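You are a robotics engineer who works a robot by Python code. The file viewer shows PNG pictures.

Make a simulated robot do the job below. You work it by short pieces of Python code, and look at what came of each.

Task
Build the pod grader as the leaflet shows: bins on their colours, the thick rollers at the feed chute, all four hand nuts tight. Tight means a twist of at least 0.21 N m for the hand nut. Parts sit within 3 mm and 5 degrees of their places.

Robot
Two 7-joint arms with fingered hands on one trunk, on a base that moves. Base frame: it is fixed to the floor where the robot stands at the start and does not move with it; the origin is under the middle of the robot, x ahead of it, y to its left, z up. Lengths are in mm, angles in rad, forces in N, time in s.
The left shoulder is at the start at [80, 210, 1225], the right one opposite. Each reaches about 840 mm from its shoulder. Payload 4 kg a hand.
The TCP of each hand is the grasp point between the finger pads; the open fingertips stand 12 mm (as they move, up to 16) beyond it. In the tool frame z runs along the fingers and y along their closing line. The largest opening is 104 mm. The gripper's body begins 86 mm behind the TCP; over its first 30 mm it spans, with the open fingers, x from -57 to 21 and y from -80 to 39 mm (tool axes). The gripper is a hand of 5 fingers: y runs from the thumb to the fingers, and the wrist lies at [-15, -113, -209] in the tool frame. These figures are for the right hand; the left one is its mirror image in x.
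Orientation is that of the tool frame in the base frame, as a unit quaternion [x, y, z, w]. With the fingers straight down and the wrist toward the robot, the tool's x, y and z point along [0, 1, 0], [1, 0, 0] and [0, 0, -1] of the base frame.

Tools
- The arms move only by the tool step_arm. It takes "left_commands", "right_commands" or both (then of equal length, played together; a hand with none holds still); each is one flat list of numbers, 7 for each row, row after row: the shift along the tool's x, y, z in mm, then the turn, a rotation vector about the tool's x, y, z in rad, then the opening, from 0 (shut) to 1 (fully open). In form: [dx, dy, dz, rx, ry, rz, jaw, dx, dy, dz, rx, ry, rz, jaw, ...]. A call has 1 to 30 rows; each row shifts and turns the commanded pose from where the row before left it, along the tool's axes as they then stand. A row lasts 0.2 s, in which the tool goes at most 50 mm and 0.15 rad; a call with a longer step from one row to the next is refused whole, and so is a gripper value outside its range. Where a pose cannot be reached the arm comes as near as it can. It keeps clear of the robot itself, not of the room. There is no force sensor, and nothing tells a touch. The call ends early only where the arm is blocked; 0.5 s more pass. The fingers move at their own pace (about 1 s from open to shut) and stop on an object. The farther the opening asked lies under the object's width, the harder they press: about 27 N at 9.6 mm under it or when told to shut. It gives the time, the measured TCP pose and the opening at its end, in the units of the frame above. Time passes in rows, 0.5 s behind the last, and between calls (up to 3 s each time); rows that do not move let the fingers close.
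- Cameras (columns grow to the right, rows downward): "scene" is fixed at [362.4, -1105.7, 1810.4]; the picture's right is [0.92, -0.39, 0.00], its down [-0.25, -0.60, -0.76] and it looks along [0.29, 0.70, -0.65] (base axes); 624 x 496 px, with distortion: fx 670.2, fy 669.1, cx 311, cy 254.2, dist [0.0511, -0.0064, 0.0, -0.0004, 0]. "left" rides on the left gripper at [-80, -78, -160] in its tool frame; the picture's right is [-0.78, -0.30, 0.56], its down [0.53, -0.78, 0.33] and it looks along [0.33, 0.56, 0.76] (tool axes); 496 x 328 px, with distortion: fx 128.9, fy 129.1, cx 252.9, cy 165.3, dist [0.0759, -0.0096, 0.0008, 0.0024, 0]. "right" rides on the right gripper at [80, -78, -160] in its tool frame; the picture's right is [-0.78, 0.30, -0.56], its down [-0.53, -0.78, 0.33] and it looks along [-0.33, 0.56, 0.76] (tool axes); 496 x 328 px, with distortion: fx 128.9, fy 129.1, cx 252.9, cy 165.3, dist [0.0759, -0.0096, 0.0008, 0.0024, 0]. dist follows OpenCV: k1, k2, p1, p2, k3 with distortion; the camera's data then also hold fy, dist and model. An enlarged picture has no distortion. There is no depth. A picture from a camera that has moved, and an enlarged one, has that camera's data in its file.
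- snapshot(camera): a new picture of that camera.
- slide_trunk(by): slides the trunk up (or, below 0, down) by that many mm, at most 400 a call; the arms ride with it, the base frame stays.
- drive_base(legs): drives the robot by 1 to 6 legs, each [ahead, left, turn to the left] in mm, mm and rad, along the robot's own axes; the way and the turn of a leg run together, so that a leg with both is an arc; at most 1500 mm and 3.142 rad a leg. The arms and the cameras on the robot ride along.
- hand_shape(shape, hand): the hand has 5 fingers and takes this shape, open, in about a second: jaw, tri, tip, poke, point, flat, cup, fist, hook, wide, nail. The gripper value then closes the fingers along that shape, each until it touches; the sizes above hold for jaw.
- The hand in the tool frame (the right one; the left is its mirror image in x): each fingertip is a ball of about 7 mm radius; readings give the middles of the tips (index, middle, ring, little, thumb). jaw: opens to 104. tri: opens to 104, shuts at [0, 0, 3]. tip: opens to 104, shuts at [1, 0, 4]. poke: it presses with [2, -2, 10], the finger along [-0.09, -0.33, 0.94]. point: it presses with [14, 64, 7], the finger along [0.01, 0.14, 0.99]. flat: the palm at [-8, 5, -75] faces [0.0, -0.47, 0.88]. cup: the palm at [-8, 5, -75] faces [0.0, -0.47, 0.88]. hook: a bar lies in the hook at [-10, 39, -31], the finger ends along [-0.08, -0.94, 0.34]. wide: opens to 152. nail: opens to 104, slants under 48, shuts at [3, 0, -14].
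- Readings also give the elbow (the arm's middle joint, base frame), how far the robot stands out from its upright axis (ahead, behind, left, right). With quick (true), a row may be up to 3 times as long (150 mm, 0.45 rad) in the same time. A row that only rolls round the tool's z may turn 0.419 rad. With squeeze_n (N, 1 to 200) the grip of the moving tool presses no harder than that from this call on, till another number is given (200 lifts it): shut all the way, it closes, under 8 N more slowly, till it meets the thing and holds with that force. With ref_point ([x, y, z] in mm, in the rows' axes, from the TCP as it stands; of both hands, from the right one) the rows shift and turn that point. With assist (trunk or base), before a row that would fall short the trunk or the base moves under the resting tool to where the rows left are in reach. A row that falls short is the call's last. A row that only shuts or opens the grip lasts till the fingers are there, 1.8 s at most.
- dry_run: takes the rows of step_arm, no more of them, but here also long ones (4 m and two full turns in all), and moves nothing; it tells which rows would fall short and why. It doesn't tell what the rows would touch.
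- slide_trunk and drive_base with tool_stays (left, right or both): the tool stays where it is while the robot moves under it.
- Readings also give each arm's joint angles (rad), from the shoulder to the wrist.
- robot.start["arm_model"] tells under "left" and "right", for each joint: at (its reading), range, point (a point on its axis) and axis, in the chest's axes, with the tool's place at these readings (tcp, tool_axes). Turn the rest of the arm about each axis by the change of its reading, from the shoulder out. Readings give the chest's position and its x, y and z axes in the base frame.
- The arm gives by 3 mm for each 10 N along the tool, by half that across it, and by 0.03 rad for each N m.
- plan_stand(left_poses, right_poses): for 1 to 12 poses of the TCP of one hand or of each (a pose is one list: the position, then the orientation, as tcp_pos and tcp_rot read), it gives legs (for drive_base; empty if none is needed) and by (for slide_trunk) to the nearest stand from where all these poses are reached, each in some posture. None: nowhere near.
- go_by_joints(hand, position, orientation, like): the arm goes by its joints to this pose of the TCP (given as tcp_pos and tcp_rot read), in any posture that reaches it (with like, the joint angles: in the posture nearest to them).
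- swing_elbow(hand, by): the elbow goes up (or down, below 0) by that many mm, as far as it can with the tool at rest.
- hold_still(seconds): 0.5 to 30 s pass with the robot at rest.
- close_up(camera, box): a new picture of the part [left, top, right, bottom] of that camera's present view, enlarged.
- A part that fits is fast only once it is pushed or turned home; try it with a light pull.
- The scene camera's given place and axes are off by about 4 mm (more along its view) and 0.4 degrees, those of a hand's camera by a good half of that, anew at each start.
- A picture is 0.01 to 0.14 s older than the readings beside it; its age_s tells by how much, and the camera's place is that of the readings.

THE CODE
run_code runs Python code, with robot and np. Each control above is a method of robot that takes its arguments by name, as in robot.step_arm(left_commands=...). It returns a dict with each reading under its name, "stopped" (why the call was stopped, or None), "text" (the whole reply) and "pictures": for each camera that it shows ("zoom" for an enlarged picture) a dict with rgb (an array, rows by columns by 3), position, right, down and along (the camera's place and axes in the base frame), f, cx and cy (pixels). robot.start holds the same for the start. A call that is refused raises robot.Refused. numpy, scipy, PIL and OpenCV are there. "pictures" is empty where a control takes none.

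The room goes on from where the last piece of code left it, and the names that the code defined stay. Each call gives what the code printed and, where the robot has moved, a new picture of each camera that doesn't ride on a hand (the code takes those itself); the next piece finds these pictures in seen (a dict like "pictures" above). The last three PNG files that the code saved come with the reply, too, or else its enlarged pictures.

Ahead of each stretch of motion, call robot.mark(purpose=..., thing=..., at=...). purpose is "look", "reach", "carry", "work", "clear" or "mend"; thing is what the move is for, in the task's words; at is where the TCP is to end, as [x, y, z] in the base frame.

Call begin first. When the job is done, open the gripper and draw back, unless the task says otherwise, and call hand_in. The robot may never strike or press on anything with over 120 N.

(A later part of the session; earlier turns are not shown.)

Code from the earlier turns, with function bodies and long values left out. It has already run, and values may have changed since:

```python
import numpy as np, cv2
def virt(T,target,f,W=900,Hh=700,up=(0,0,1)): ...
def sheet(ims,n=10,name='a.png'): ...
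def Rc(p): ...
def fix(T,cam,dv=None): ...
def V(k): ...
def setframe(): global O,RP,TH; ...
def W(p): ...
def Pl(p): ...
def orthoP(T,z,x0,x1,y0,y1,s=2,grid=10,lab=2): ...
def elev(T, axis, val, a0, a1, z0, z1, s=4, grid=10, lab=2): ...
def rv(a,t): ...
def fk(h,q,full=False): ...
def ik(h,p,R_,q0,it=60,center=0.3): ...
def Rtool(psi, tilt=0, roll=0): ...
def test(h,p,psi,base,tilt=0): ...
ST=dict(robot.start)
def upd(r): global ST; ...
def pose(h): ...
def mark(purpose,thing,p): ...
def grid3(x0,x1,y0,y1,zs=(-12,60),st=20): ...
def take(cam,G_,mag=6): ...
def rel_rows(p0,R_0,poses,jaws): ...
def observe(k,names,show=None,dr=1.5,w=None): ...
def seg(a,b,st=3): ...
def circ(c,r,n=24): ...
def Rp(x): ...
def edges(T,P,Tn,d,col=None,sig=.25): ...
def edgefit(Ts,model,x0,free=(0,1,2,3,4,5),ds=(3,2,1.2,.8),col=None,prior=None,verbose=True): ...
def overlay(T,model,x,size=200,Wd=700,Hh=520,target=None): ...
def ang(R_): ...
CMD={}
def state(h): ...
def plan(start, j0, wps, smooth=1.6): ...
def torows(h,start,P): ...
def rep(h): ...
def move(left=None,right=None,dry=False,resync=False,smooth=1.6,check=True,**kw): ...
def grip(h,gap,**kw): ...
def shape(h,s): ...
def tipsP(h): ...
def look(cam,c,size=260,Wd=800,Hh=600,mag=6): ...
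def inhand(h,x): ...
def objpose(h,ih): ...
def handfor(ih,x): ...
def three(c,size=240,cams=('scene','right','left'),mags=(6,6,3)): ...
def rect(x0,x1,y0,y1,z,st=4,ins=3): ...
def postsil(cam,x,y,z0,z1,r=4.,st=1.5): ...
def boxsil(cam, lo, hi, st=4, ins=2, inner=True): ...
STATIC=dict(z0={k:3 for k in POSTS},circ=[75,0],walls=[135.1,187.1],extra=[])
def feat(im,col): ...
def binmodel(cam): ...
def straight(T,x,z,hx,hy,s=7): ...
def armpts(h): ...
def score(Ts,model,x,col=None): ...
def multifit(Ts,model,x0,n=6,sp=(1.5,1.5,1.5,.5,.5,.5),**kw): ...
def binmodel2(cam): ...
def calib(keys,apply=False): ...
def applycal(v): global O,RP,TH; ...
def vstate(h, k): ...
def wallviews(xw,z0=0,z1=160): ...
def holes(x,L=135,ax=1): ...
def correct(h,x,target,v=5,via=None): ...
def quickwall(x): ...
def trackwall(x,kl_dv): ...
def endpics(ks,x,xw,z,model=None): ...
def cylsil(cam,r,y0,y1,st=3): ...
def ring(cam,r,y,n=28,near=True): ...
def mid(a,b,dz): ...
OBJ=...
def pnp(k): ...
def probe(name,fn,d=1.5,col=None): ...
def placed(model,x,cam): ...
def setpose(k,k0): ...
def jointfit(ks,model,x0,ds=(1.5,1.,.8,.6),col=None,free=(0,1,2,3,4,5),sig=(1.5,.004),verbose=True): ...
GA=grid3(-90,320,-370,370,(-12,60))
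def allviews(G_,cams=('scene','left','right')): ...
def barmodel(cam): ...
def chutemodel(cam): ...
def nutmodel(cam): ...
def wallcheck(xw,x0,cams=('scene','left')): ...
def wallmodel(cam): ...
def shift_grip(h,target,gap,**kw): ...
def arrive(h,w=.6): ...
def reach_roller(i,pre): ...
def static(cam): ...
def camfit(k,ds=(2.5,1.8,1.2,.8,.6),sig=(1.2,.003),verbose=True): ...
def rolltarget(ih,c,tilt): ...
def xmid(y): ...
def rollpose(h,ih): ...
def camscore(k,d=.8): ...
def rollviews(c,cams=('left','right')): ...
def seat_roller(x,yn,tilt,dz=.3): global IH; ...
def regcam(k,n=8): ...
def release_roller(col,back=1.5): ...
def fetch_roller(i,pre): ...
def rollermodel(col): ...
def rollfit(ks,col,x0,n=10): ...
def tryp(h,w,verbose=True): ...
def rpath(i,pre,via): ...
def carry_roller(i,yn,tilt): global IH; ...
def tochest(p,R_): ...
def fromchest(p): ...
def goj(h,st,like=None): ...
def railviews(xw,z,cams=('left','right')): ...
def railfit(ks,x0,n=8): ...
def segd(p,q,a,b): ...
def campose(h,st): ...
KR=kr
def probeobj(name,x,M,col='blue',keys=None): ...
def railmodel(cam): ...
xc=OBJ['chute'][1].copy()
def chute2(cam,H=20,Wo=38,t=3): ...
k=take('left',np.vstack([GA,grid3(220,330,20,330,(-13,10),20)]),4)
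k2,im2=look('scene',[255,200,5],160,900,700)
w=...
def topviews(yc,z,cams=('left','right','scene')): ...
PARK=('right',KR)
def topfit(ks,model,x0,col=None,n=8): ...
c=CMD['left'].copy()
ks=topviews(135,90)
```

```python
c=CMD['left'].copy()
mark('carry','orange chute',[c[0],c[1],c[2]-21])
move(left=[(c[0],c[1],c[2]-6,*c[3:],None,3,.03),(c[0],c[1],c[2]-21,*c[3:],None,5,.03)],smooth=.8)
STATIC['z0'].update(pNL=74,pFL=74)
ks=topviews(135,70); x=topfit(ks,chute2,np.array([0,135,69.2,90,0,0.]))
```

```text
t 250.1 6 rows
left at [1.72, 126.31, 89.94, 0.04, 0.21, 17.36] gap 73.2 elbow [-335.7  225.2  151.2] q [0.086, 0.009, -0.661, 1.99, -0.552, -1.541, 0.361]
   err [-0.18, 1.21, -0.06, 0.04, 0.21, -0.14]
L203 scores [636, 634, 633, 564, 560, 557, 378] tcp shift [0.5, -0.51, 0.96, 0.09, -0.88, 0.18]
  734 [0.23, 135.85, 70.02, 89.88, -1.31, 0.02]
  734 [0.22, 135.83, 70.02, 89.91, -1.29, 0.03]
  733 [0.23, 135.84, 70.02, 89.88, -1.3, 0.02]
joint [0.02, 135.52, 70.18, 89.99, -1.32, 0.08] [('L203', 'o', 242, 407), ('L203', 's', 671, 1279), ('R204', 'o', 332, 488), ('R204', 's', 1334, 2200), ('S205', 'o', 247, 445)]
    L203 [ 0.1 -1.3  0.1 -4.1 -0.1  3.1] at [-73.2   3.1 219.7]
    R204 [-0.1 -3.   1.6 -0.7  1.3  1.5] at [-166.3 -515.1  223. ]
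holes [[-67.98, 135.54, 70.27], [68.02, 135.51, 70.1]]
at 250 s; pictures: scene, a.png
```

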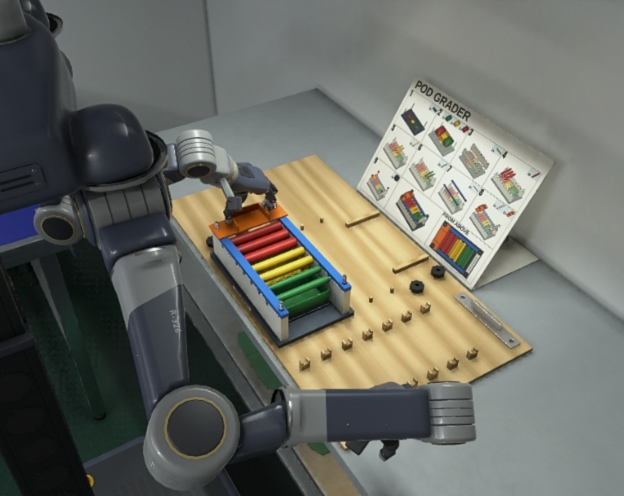

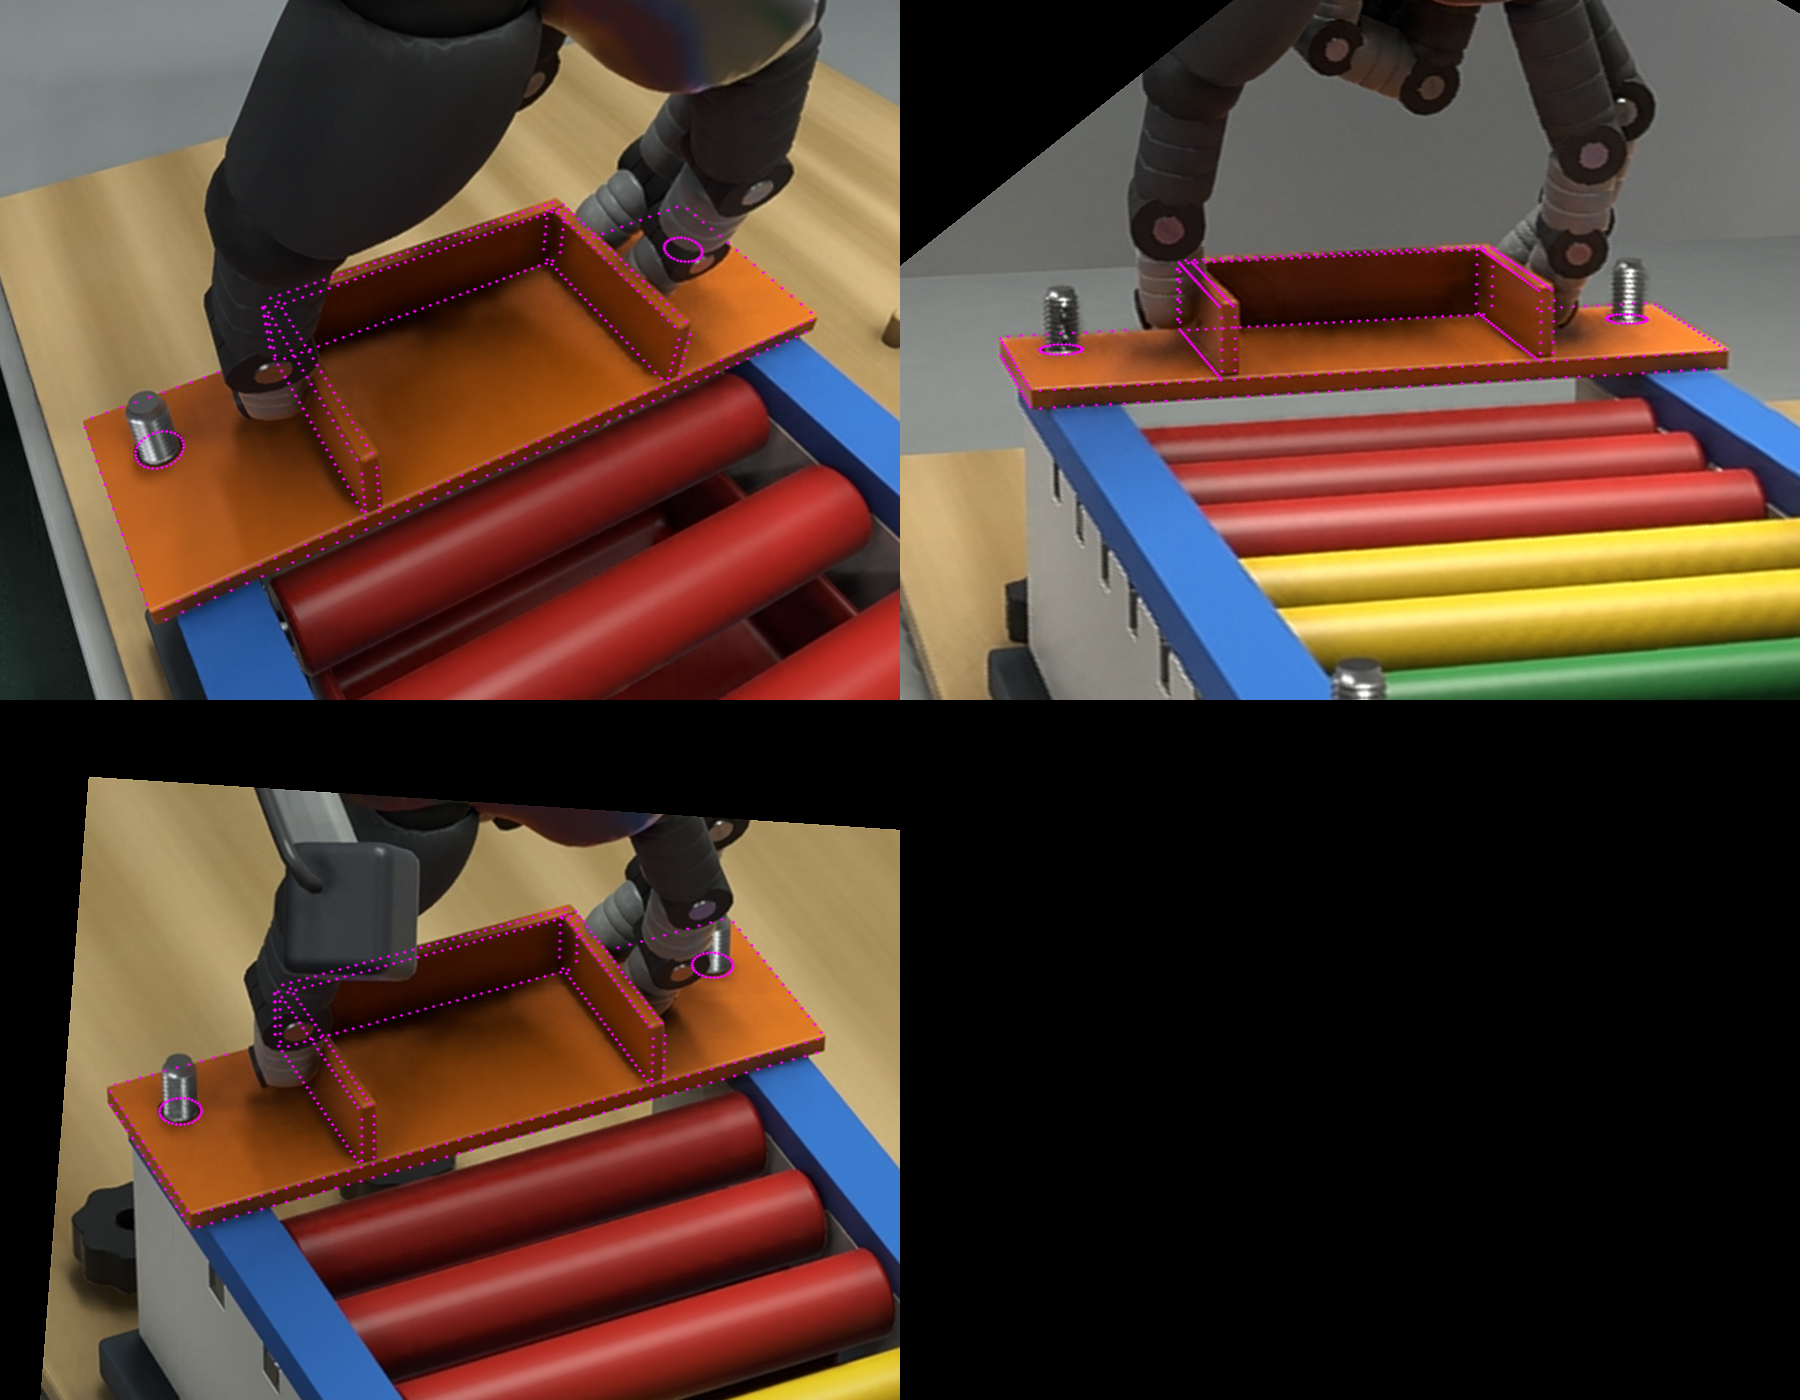

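```python
c=CMD['left'].copy()
mark('clear','orange chute',[c[0],c[1],135])
grip('left',88)
mark('reach','grey bar',[298,-291.7,3])
move(left=[(c[0],c[1],130,0,0,14,88,25),(5,200,135,-45,0,0,44,30)],right=[(100,-380,85,45,0,0,20,45),(296,-291.7,45,0,0,0,18,35)])
kl=take('left',np.vstack([GA,grid3(-80,80,-160,160,(59,100),20)]),4); regcam(kl); KL=kl
ks=[take('scene',grid3(-85,85,95,155,(65,90),15)),kl]
xc=jointfit(ks,chute2,[0,135,69.2,90,0,0]); OBJ['chute']=[chute2,xc.copy()]
k=take('right',np.vstack([GA,grid3(270,330,-390,-200,(-13,10),20)]),4); regcam(k); print(vstate('right',k)); print(ST['right_fingertips'])
xbar=OBJ['bar'][1].copy()
def bar2(cam,H=20,L=37,t=2.5): return np.vstack([barmodel(cam),boxsil(cam,[-t,-L,3.7],[t,L,H],2)])
k2=take('scene',grid3(280,320,-380,-200,(-13,12),15))
sheet([overlay(V(ks[0]),chute2,xc,210,900,700),virt(V(kl),W([0,-135,80]),2000,900,700)['rgb'],overlay(V(k),bar2,xbar,200,900,700),overlay(V(k2),bar2,xbar,200,900,700)],2)
```

```text
left at [1.85, 125.79, 89.64, -0.03, 0.11, 17.27] gap 88.1 elbow [-335.1  224.7  156. ] q [0.086, 0.01, -0.663, 1.988, -0.55, -1.543, 0.361]
   err [-0.05, 0.69, -0.36, -0.03, 0.11, -0.23]
   tips [[-9.4, 50.8, 4.4], [8.7, 50.6, 3.5], [25.1, -8.1, -57.2], [36.0, -8.0, -64.8], [0.1, -51.6, 3.1]]
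t 254.7 13 rows
left at [5.65, 202.44, 135.24, -45.07, 0.26, -0.0] gap 43.8 elbow [-291.6  235.1  151.9] q [0.52, 0.178, -0.234, 2.012, 0.62, -1.782, -0.812]
   err [0.65, 2.44, 0.24, -0.07, 0.26, -0.0]
right at [296.38, -291.69, 42.74, -0.27, 0.17, 0.15] gap 18.0 elbow [ -98.7 -378.5  346.3] q [0.595, 1.199, -1.637, 0.731, 1.168, -0.62, 0.312]
   err [0.38, 0.01, -2.26, -0.27, 0.17, 0.15]
L206 scores [1096, 1089, 1069, 654] tcp shift [-1.42, -0.74, -0.54, 0.05, -0.17, -0.09]
joint [-0.03, 135.62, 70.36, 89.89, -1.11, 0.61] [('S207', 'o', 128, 259), ('L206', 'o', 204, 362), ('L206', 's', 1128, 1977)]
    L206 [ 1.2 -0.7 -0.3 -2.5  2.3 -0.5] at [-105.9  200.6  294.2]
R208 scores [58, 58, 58, 56, 55, 30] tcp shift [0.76, 1.34, -0.09, -0.04, -0.51, -0.34]
[ 297.1 -290.4   42.6   -0.3   -0.3   -0.2]
[[8.5, 16.1, 4.1], [-7.8, 17.3, 3.5], [-24.9, -6.4, -56.5], [-35.7, -8.7, -61.8], [0.7, -17.2, 2.7]]
at 255 s; pictures: scene, a.png
```

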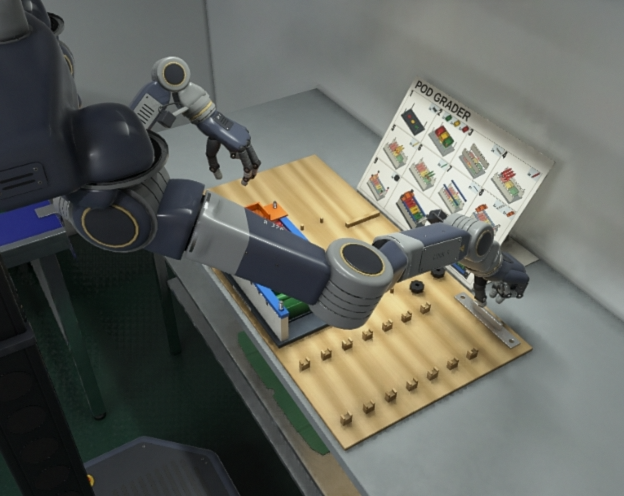

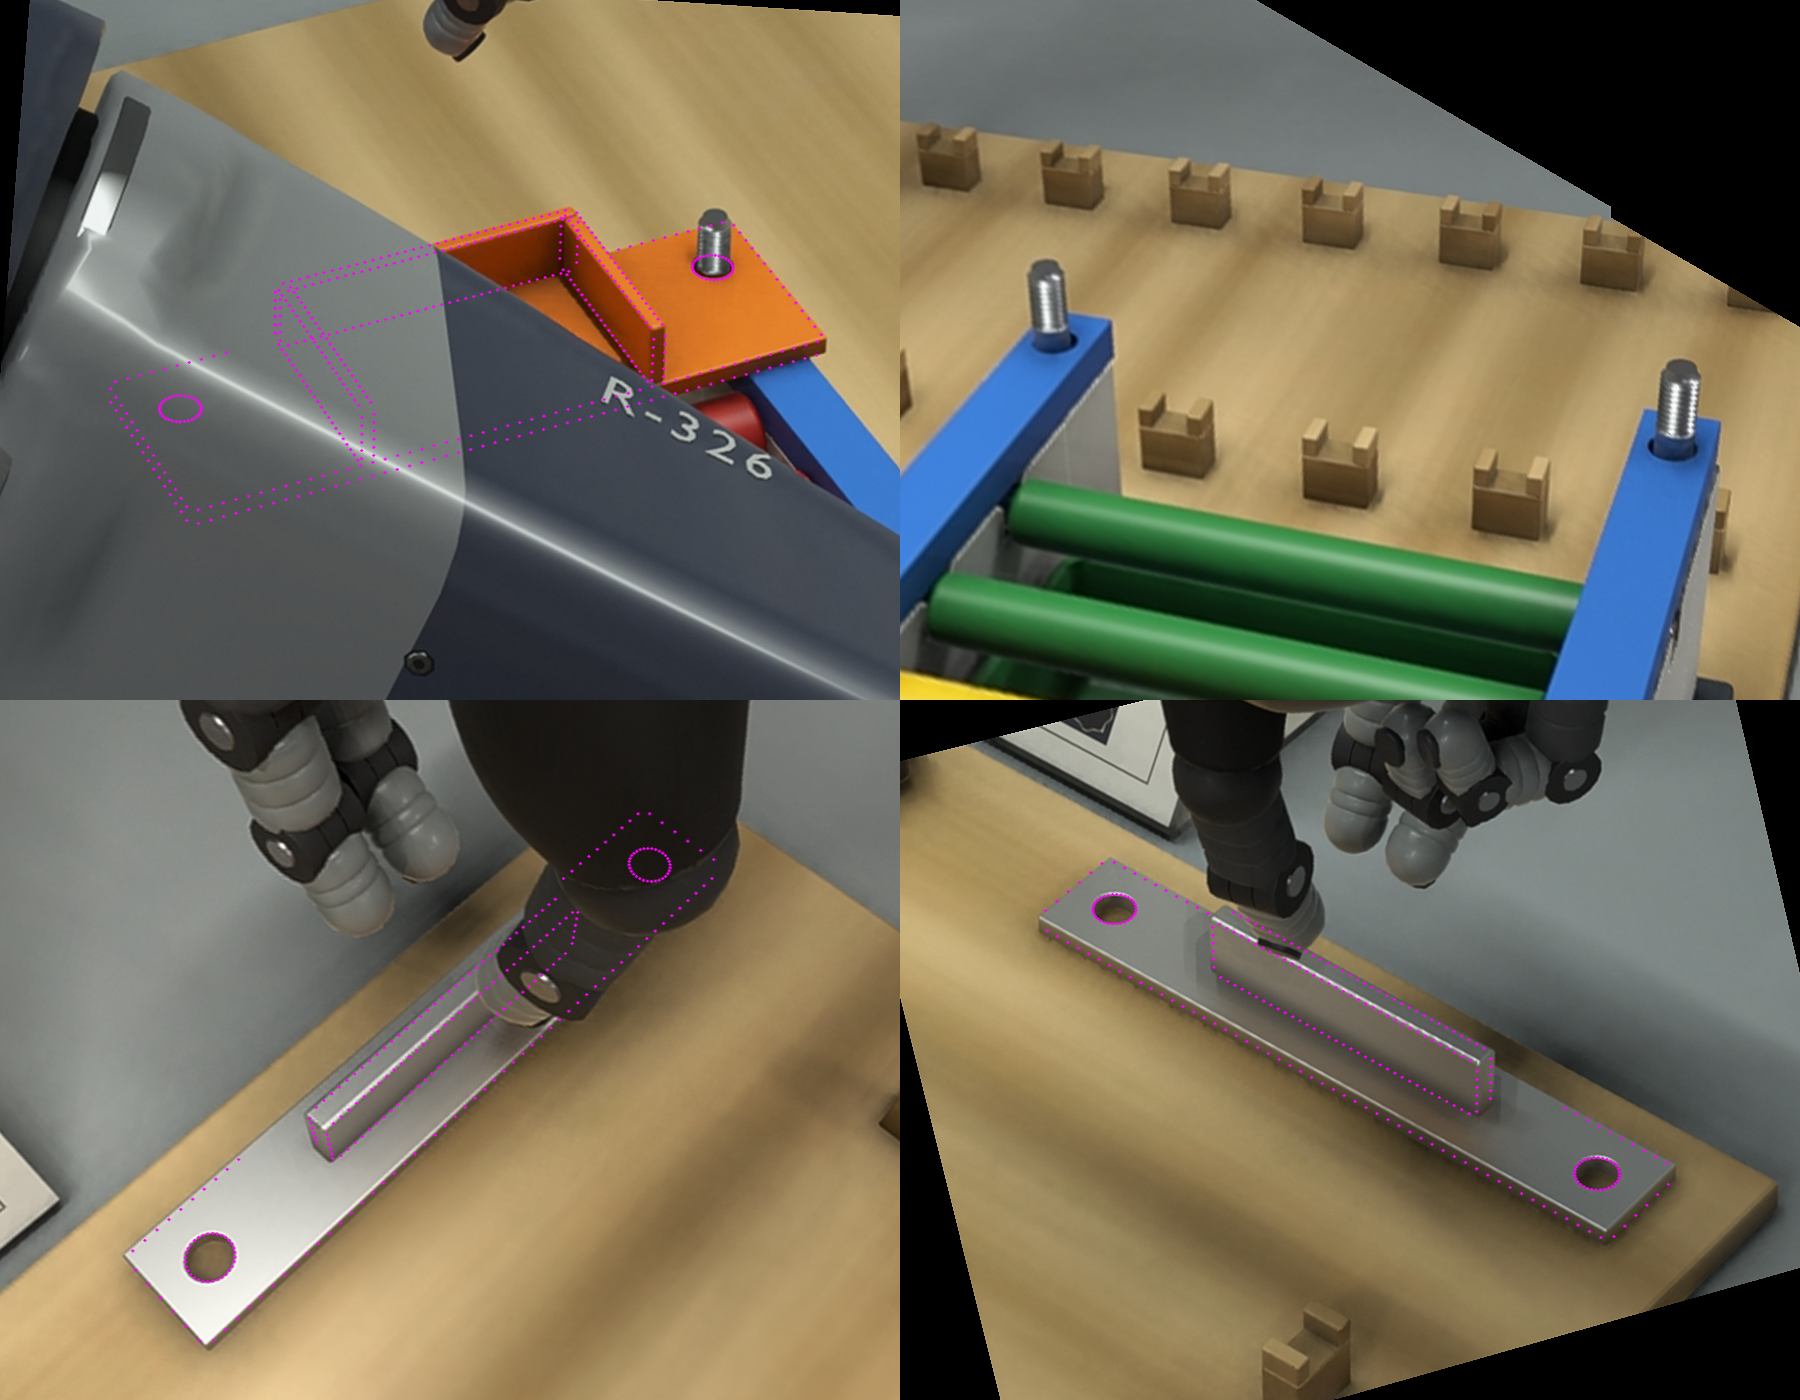

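```python
kr=k
k5=take('left',grid3(-90,90,95,160,(55,95),15),6); setpose(k5,KL)
k6=take('right',grid3(-90,90,95,160,(55,95),15),6); setpose(k6,kr)
k7=take('scene',grid3(50,90,95,160,(55,95),10),6)
sheet([overlay(V(k5),chute2,xc,200,900,700),virt(V(k5),W([-70,140,70]),2600,900,700)['rgb'],virt(V(k6),W([60,125,70]),4000,900,700)['rgb'],virt(V(k7),W([68,115,70]),16000,900,700)['rgb']],2)
```

```text
at 255 s; pictures: a.png
```

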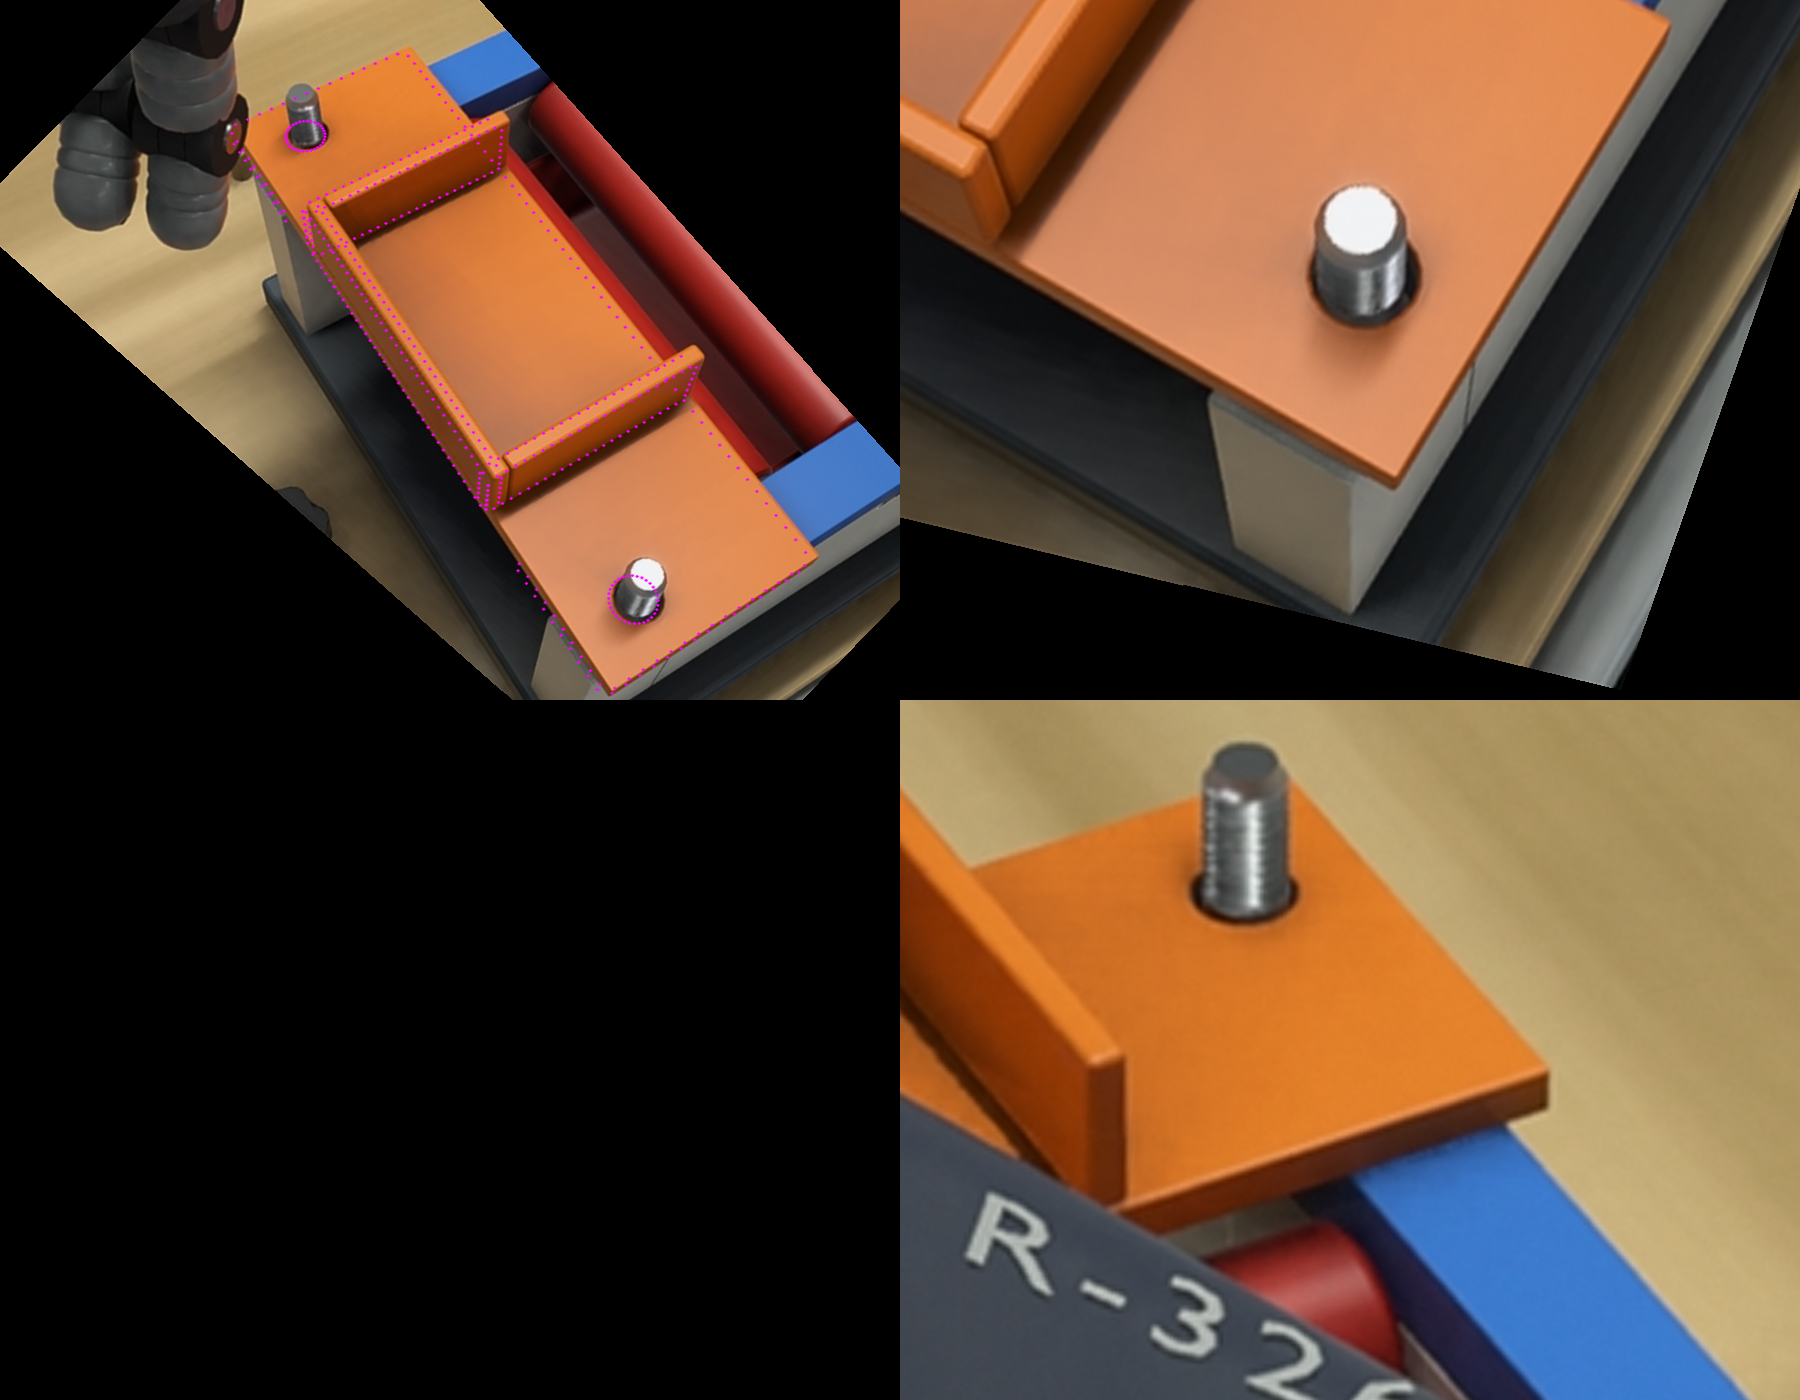

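```python
OBJ.pop('chute')
xc=multifit([V(k5),V(k7)],chute2,np.array([0,134.5,69.2,90,0,0.]),ds=(3,2,1.2,.8),n=8,sp=(.6,.6,.5,.3,.3,.3))
xc=jointfit([KL,k7],chute2,xc,ds=(1.,.8,.6)); OBJ['chute']=[chute2,xc.copy()]
OBJ['bar'][0]=bar2
move(right=[(297.4,-292.4,20,0,0,0,18,20),(297.4,-292.4,5,0,0,0,18,10)],smooth=1.)
k=take('right',np.vstack([GA,grid3(270,330,-390,-200,(-13,10),20)]),4); regcam(k); print(vstate('right',k)); print(tipsP('right')[[0,1,4]])
k2=take('scene',grid3(280,320,-380,-200,(-13,12),15))
sheet([overlay(V(k),bar2,xbar,200,900,700),overlay(V(k2),bar2,xbar,200,900,700),overlay(V(KL),chute2,xc,200,900,700)],2)
```

```text
417 [-0.49, 134.43, 71.42, 89.85, -0.49, 0.79]
  417 [-0.49, 134.42, 71.42, 89.85, -0.48, 0.78]
  416 [-0.49, 134.42, 71.42, 89.86, -0.49, 0.79]
joint [-0.37, 134.72, 71.27, 89.91, -1.35, 0.76] [('L206', 'o', 275, 451), ('L206', 's', 1119, 1972), ('S212', 'o', 131, 239)]
    L206 [ 1.1 -0.7 -0.4 -2.5  2.5 -0.6] at [-105.9  200.7  294.3]
t 255.9 4 rows
right at [297.37, -292.54, 2.54, -0.11, -0.08, 0.09] gap 18.0 elbow [ -93.  -358.6  324.4] q [0.524, 1.122, -1.599, 0.579, 1.208, -0.546, 0.201]
   err [-0.03, -0.14, -2.46, -0.11, -0.08, 0.09]
R213 scores [130, 130, 129, 55] tcp shift [-0.38, 0.61, -0.03, -0.04, 0.04, 0.11]
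[ 297.  -291.9    2.5   -0.1   -0.     0.2]
[[ 313.5 -284.1   -1.6]
 [ 314.7 -300.4   -1. ]
 [ 280.2 -291.8   -0.1]]
at 256 s; pictures: scene, a.png
```

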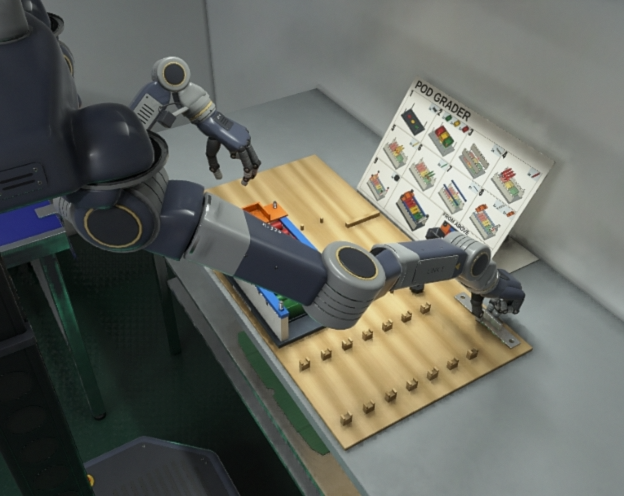

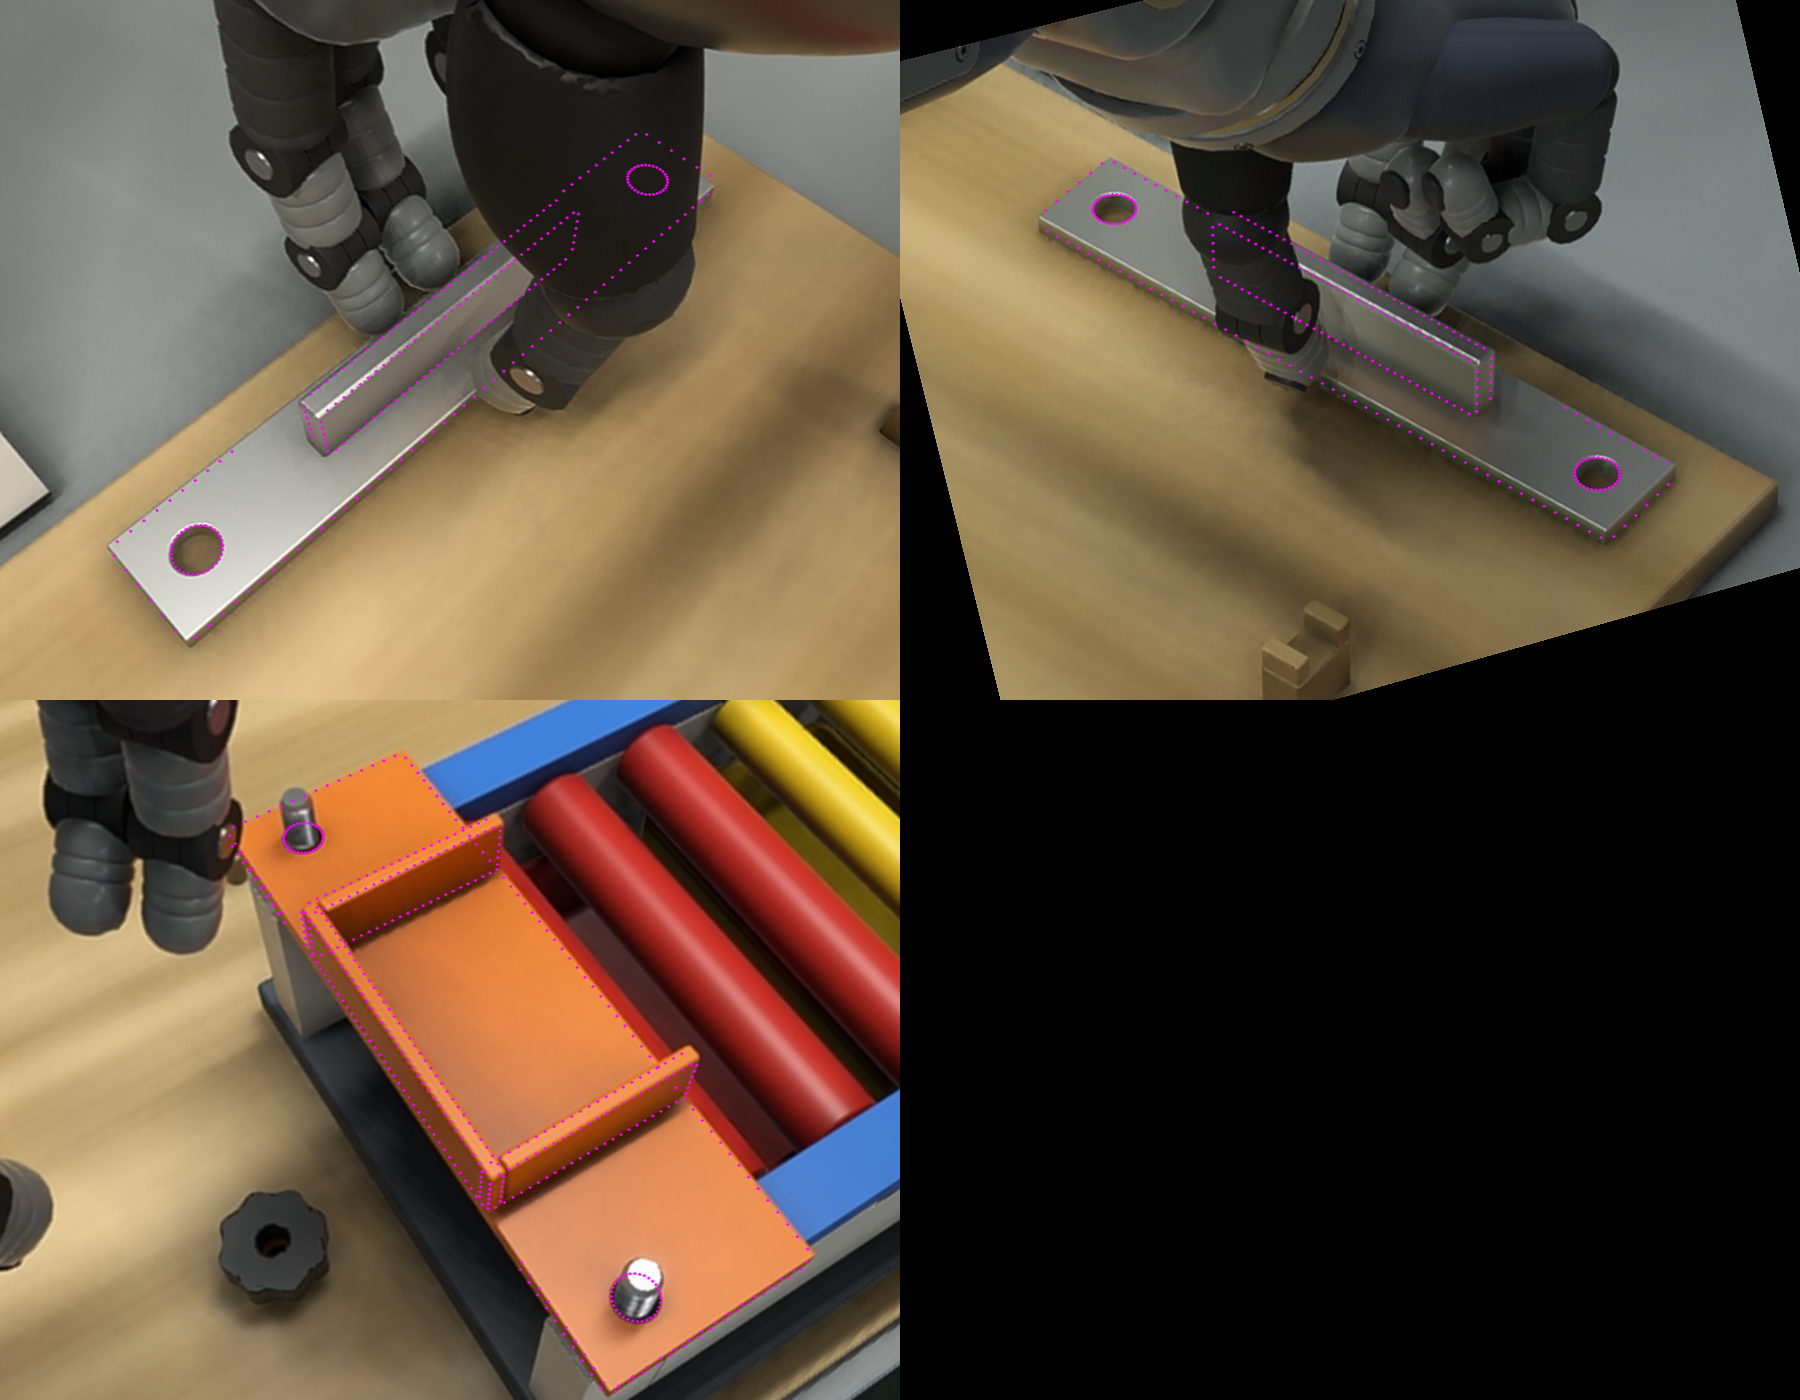

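```python
shift_grip('right',[298.1,-292.3,5.8,0,0,0],0,squeeze_n=10)
OBJ.pop('bar')
mark('carry','grey bar',[0,-135,114])
move(right=[(296,-292,40,0,0,0,None,14),(250,-275,110,12,0,0,None,35,.1),(30,-150,128,85,0,0,None,35,.1),(0,-135,114,90,0,0,None,10,.05)],smooth=1.4)
PARK=('left',KL)
ks=topviews(-128,97,('right','left','scene')); x=topfit(ks,bar2,np.array([0,-135,97,90,0,0.])); print(tipsP('right')[[0,1,4]])
```

```text
right at [297.93, -292.83, 4.34, -0.11, -0.08, 0.09] gap 0.1 elbow [ -95.4 -357.3  324.8] q [0.524, 1.126, -1.597, 0.579, 1.208, -0.546, 0.201]
   err [-0.17, -0.53, -1.46, -0.11, -0.08, 0.09]
   tips [[9.6, 6.1, 5.0], [-7.9, 6.0, 4.3], [-25.1, -6.9, -64.7], [-35.5, -6.6, -68.9], [0.6, -9.6, 2.7]]
t 263.3 23 rows
right at [-0.65, -133.87, 113.74, 89.85, 0.13, 0.22] gap 0.1 elbow [-200.7 -459.2  342.6] q [1.063, 1.187, -1.731, 1.735, 1.7, -1.086, -1.002]
   err [-0.65, 1.13, -0.26, -0.15, 0.13, 0.22]
R215 scores [1022, 1012, 991, 824, 744, 584, 522, 508] tcp shift [2.04, 5.11, -1.13, -0.02, 0.5, -0.26]
  254 [-1.07, -135.17, 96.09, 92.36, 2.89, -0.42]
  240 [-1.08, -136.02, 95.68, 91.65, 4.4, -0.01]
  240 [-1.07, -136.01, 95.65, 91.67, 4.37, 0.03]
joint [-1.04, -135.14, 96.03, 92.34, 3.57, -0.4] [('R215', 'o', 103, 174), ('R215', 's', 1118, 2106), ('L216', 'o', 112, 198), ('L216', 's', 1388, 2352), ('S217', 'o', 41, 111)]
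    R215 [ 1.4 -2.3  3.4  2.1  7.  -0.4] at [ -80.8 -212.8  270.6]
    L216 [ 1.9 -1.  -0.5 -1.9  0.2  0.1] at [-106.1  200.2  293.9]
holes [[-68.98, -137.94, 95.55], [66.9, -132.33, 96.51]]
[[ -10.3 -127.7  108.8]
 [   8.2 -127.7  110. ]
 [  -1.3 -143.5  111. ]]
at 263 s; pictures: scene, a.png
```

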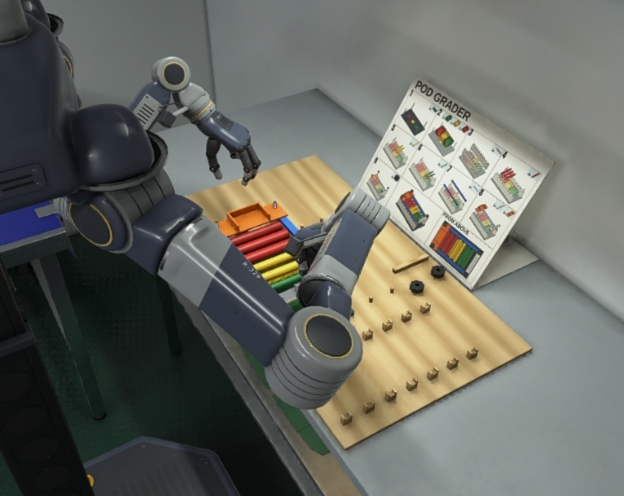

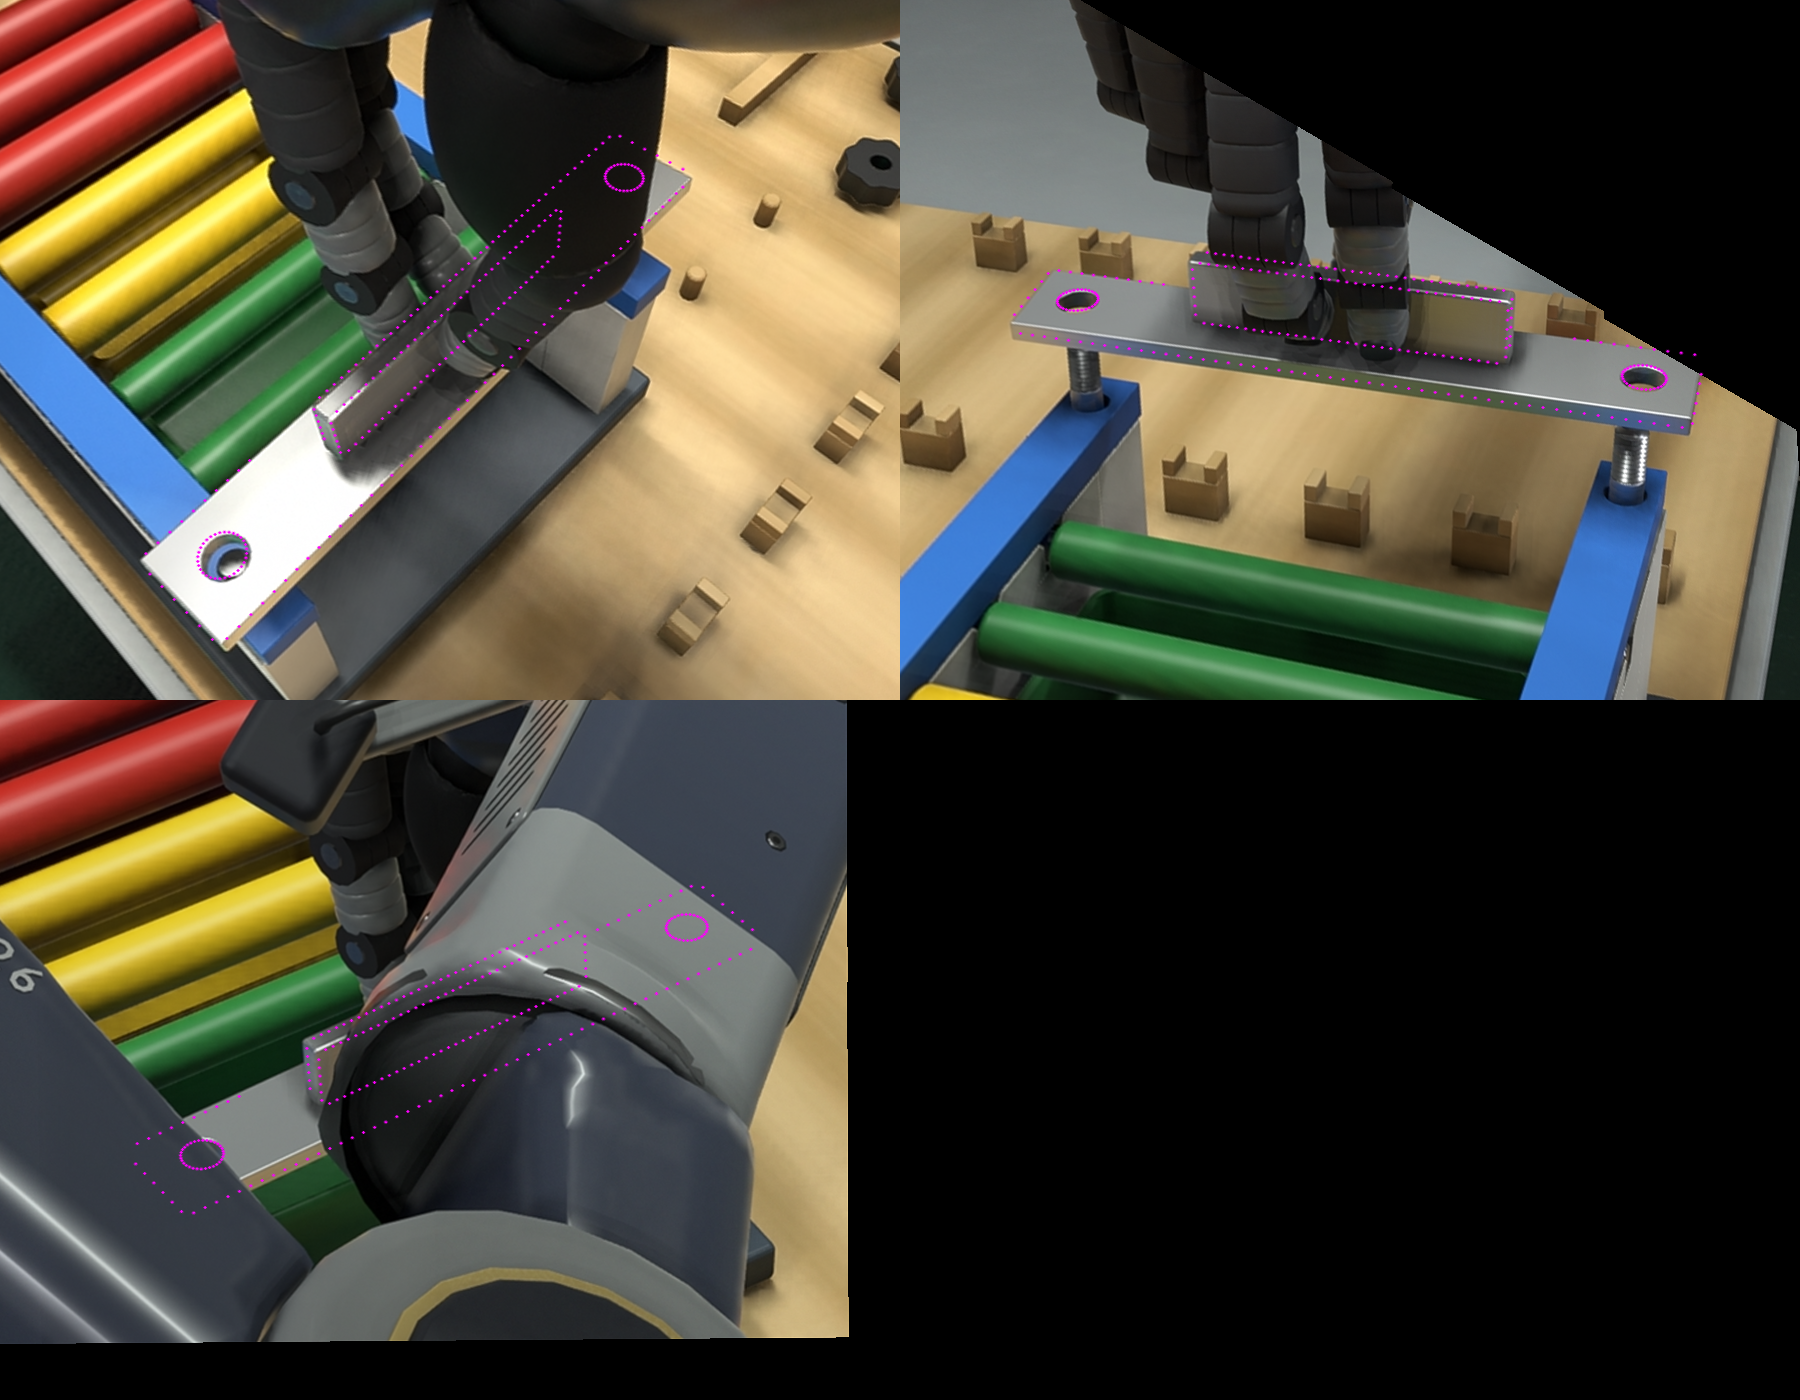

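```python
def bar3(cam,T=4.,H=20,L=37,t=2.5):
    M=boxsil(cam,[-12,-80,0],[12,80,T],1.5,ins=1.5,inner=False); M=M[~((M[:,2]>T-.5)&(np.abs(M[:,1])<55))]
    return np.vstack([M,circ([0,68,T],4.85,40),circ([0,-68,T],4.85,40),boxsil(cam,[-t,-L,T],[t,L,H],1.5,inner=False)])
k2=take('left',grid3(-90,90,-155,-115,(60,120),15),6); setpose(k2,ks[1])
k3=take('right',grid3(-90,90,-155,-115,(60,120),15),6); setpose(k3,ks[0])
x=multifit([V(k2),V(k3)],bar3,x,ds=(2,1.2,.8),n=14,sp=(.8,1.2,.8,.8,3,.7))
print(holes(x,68))
sheet([overlay(V(k),bar3,x,80,900,600,target=x[:3]+[dx,0,0]) for k in(k2,k3) for dx in(-55,55)],2)
```

```text
  347 [-0.37, -135.99, 94.45, 91.64, 8.2, 0.02]
  341 [-0.86, -135.43, 94.8, 92.05, 8.12, -0.23]
  340 [-0.86, -135.43, 94.79, 92.05, 8.16, -0.24]
[[-68.34, -137.93, 94.47], [67.6, -134.04, 94.42]]
at 263 s; pictures: a.png
```

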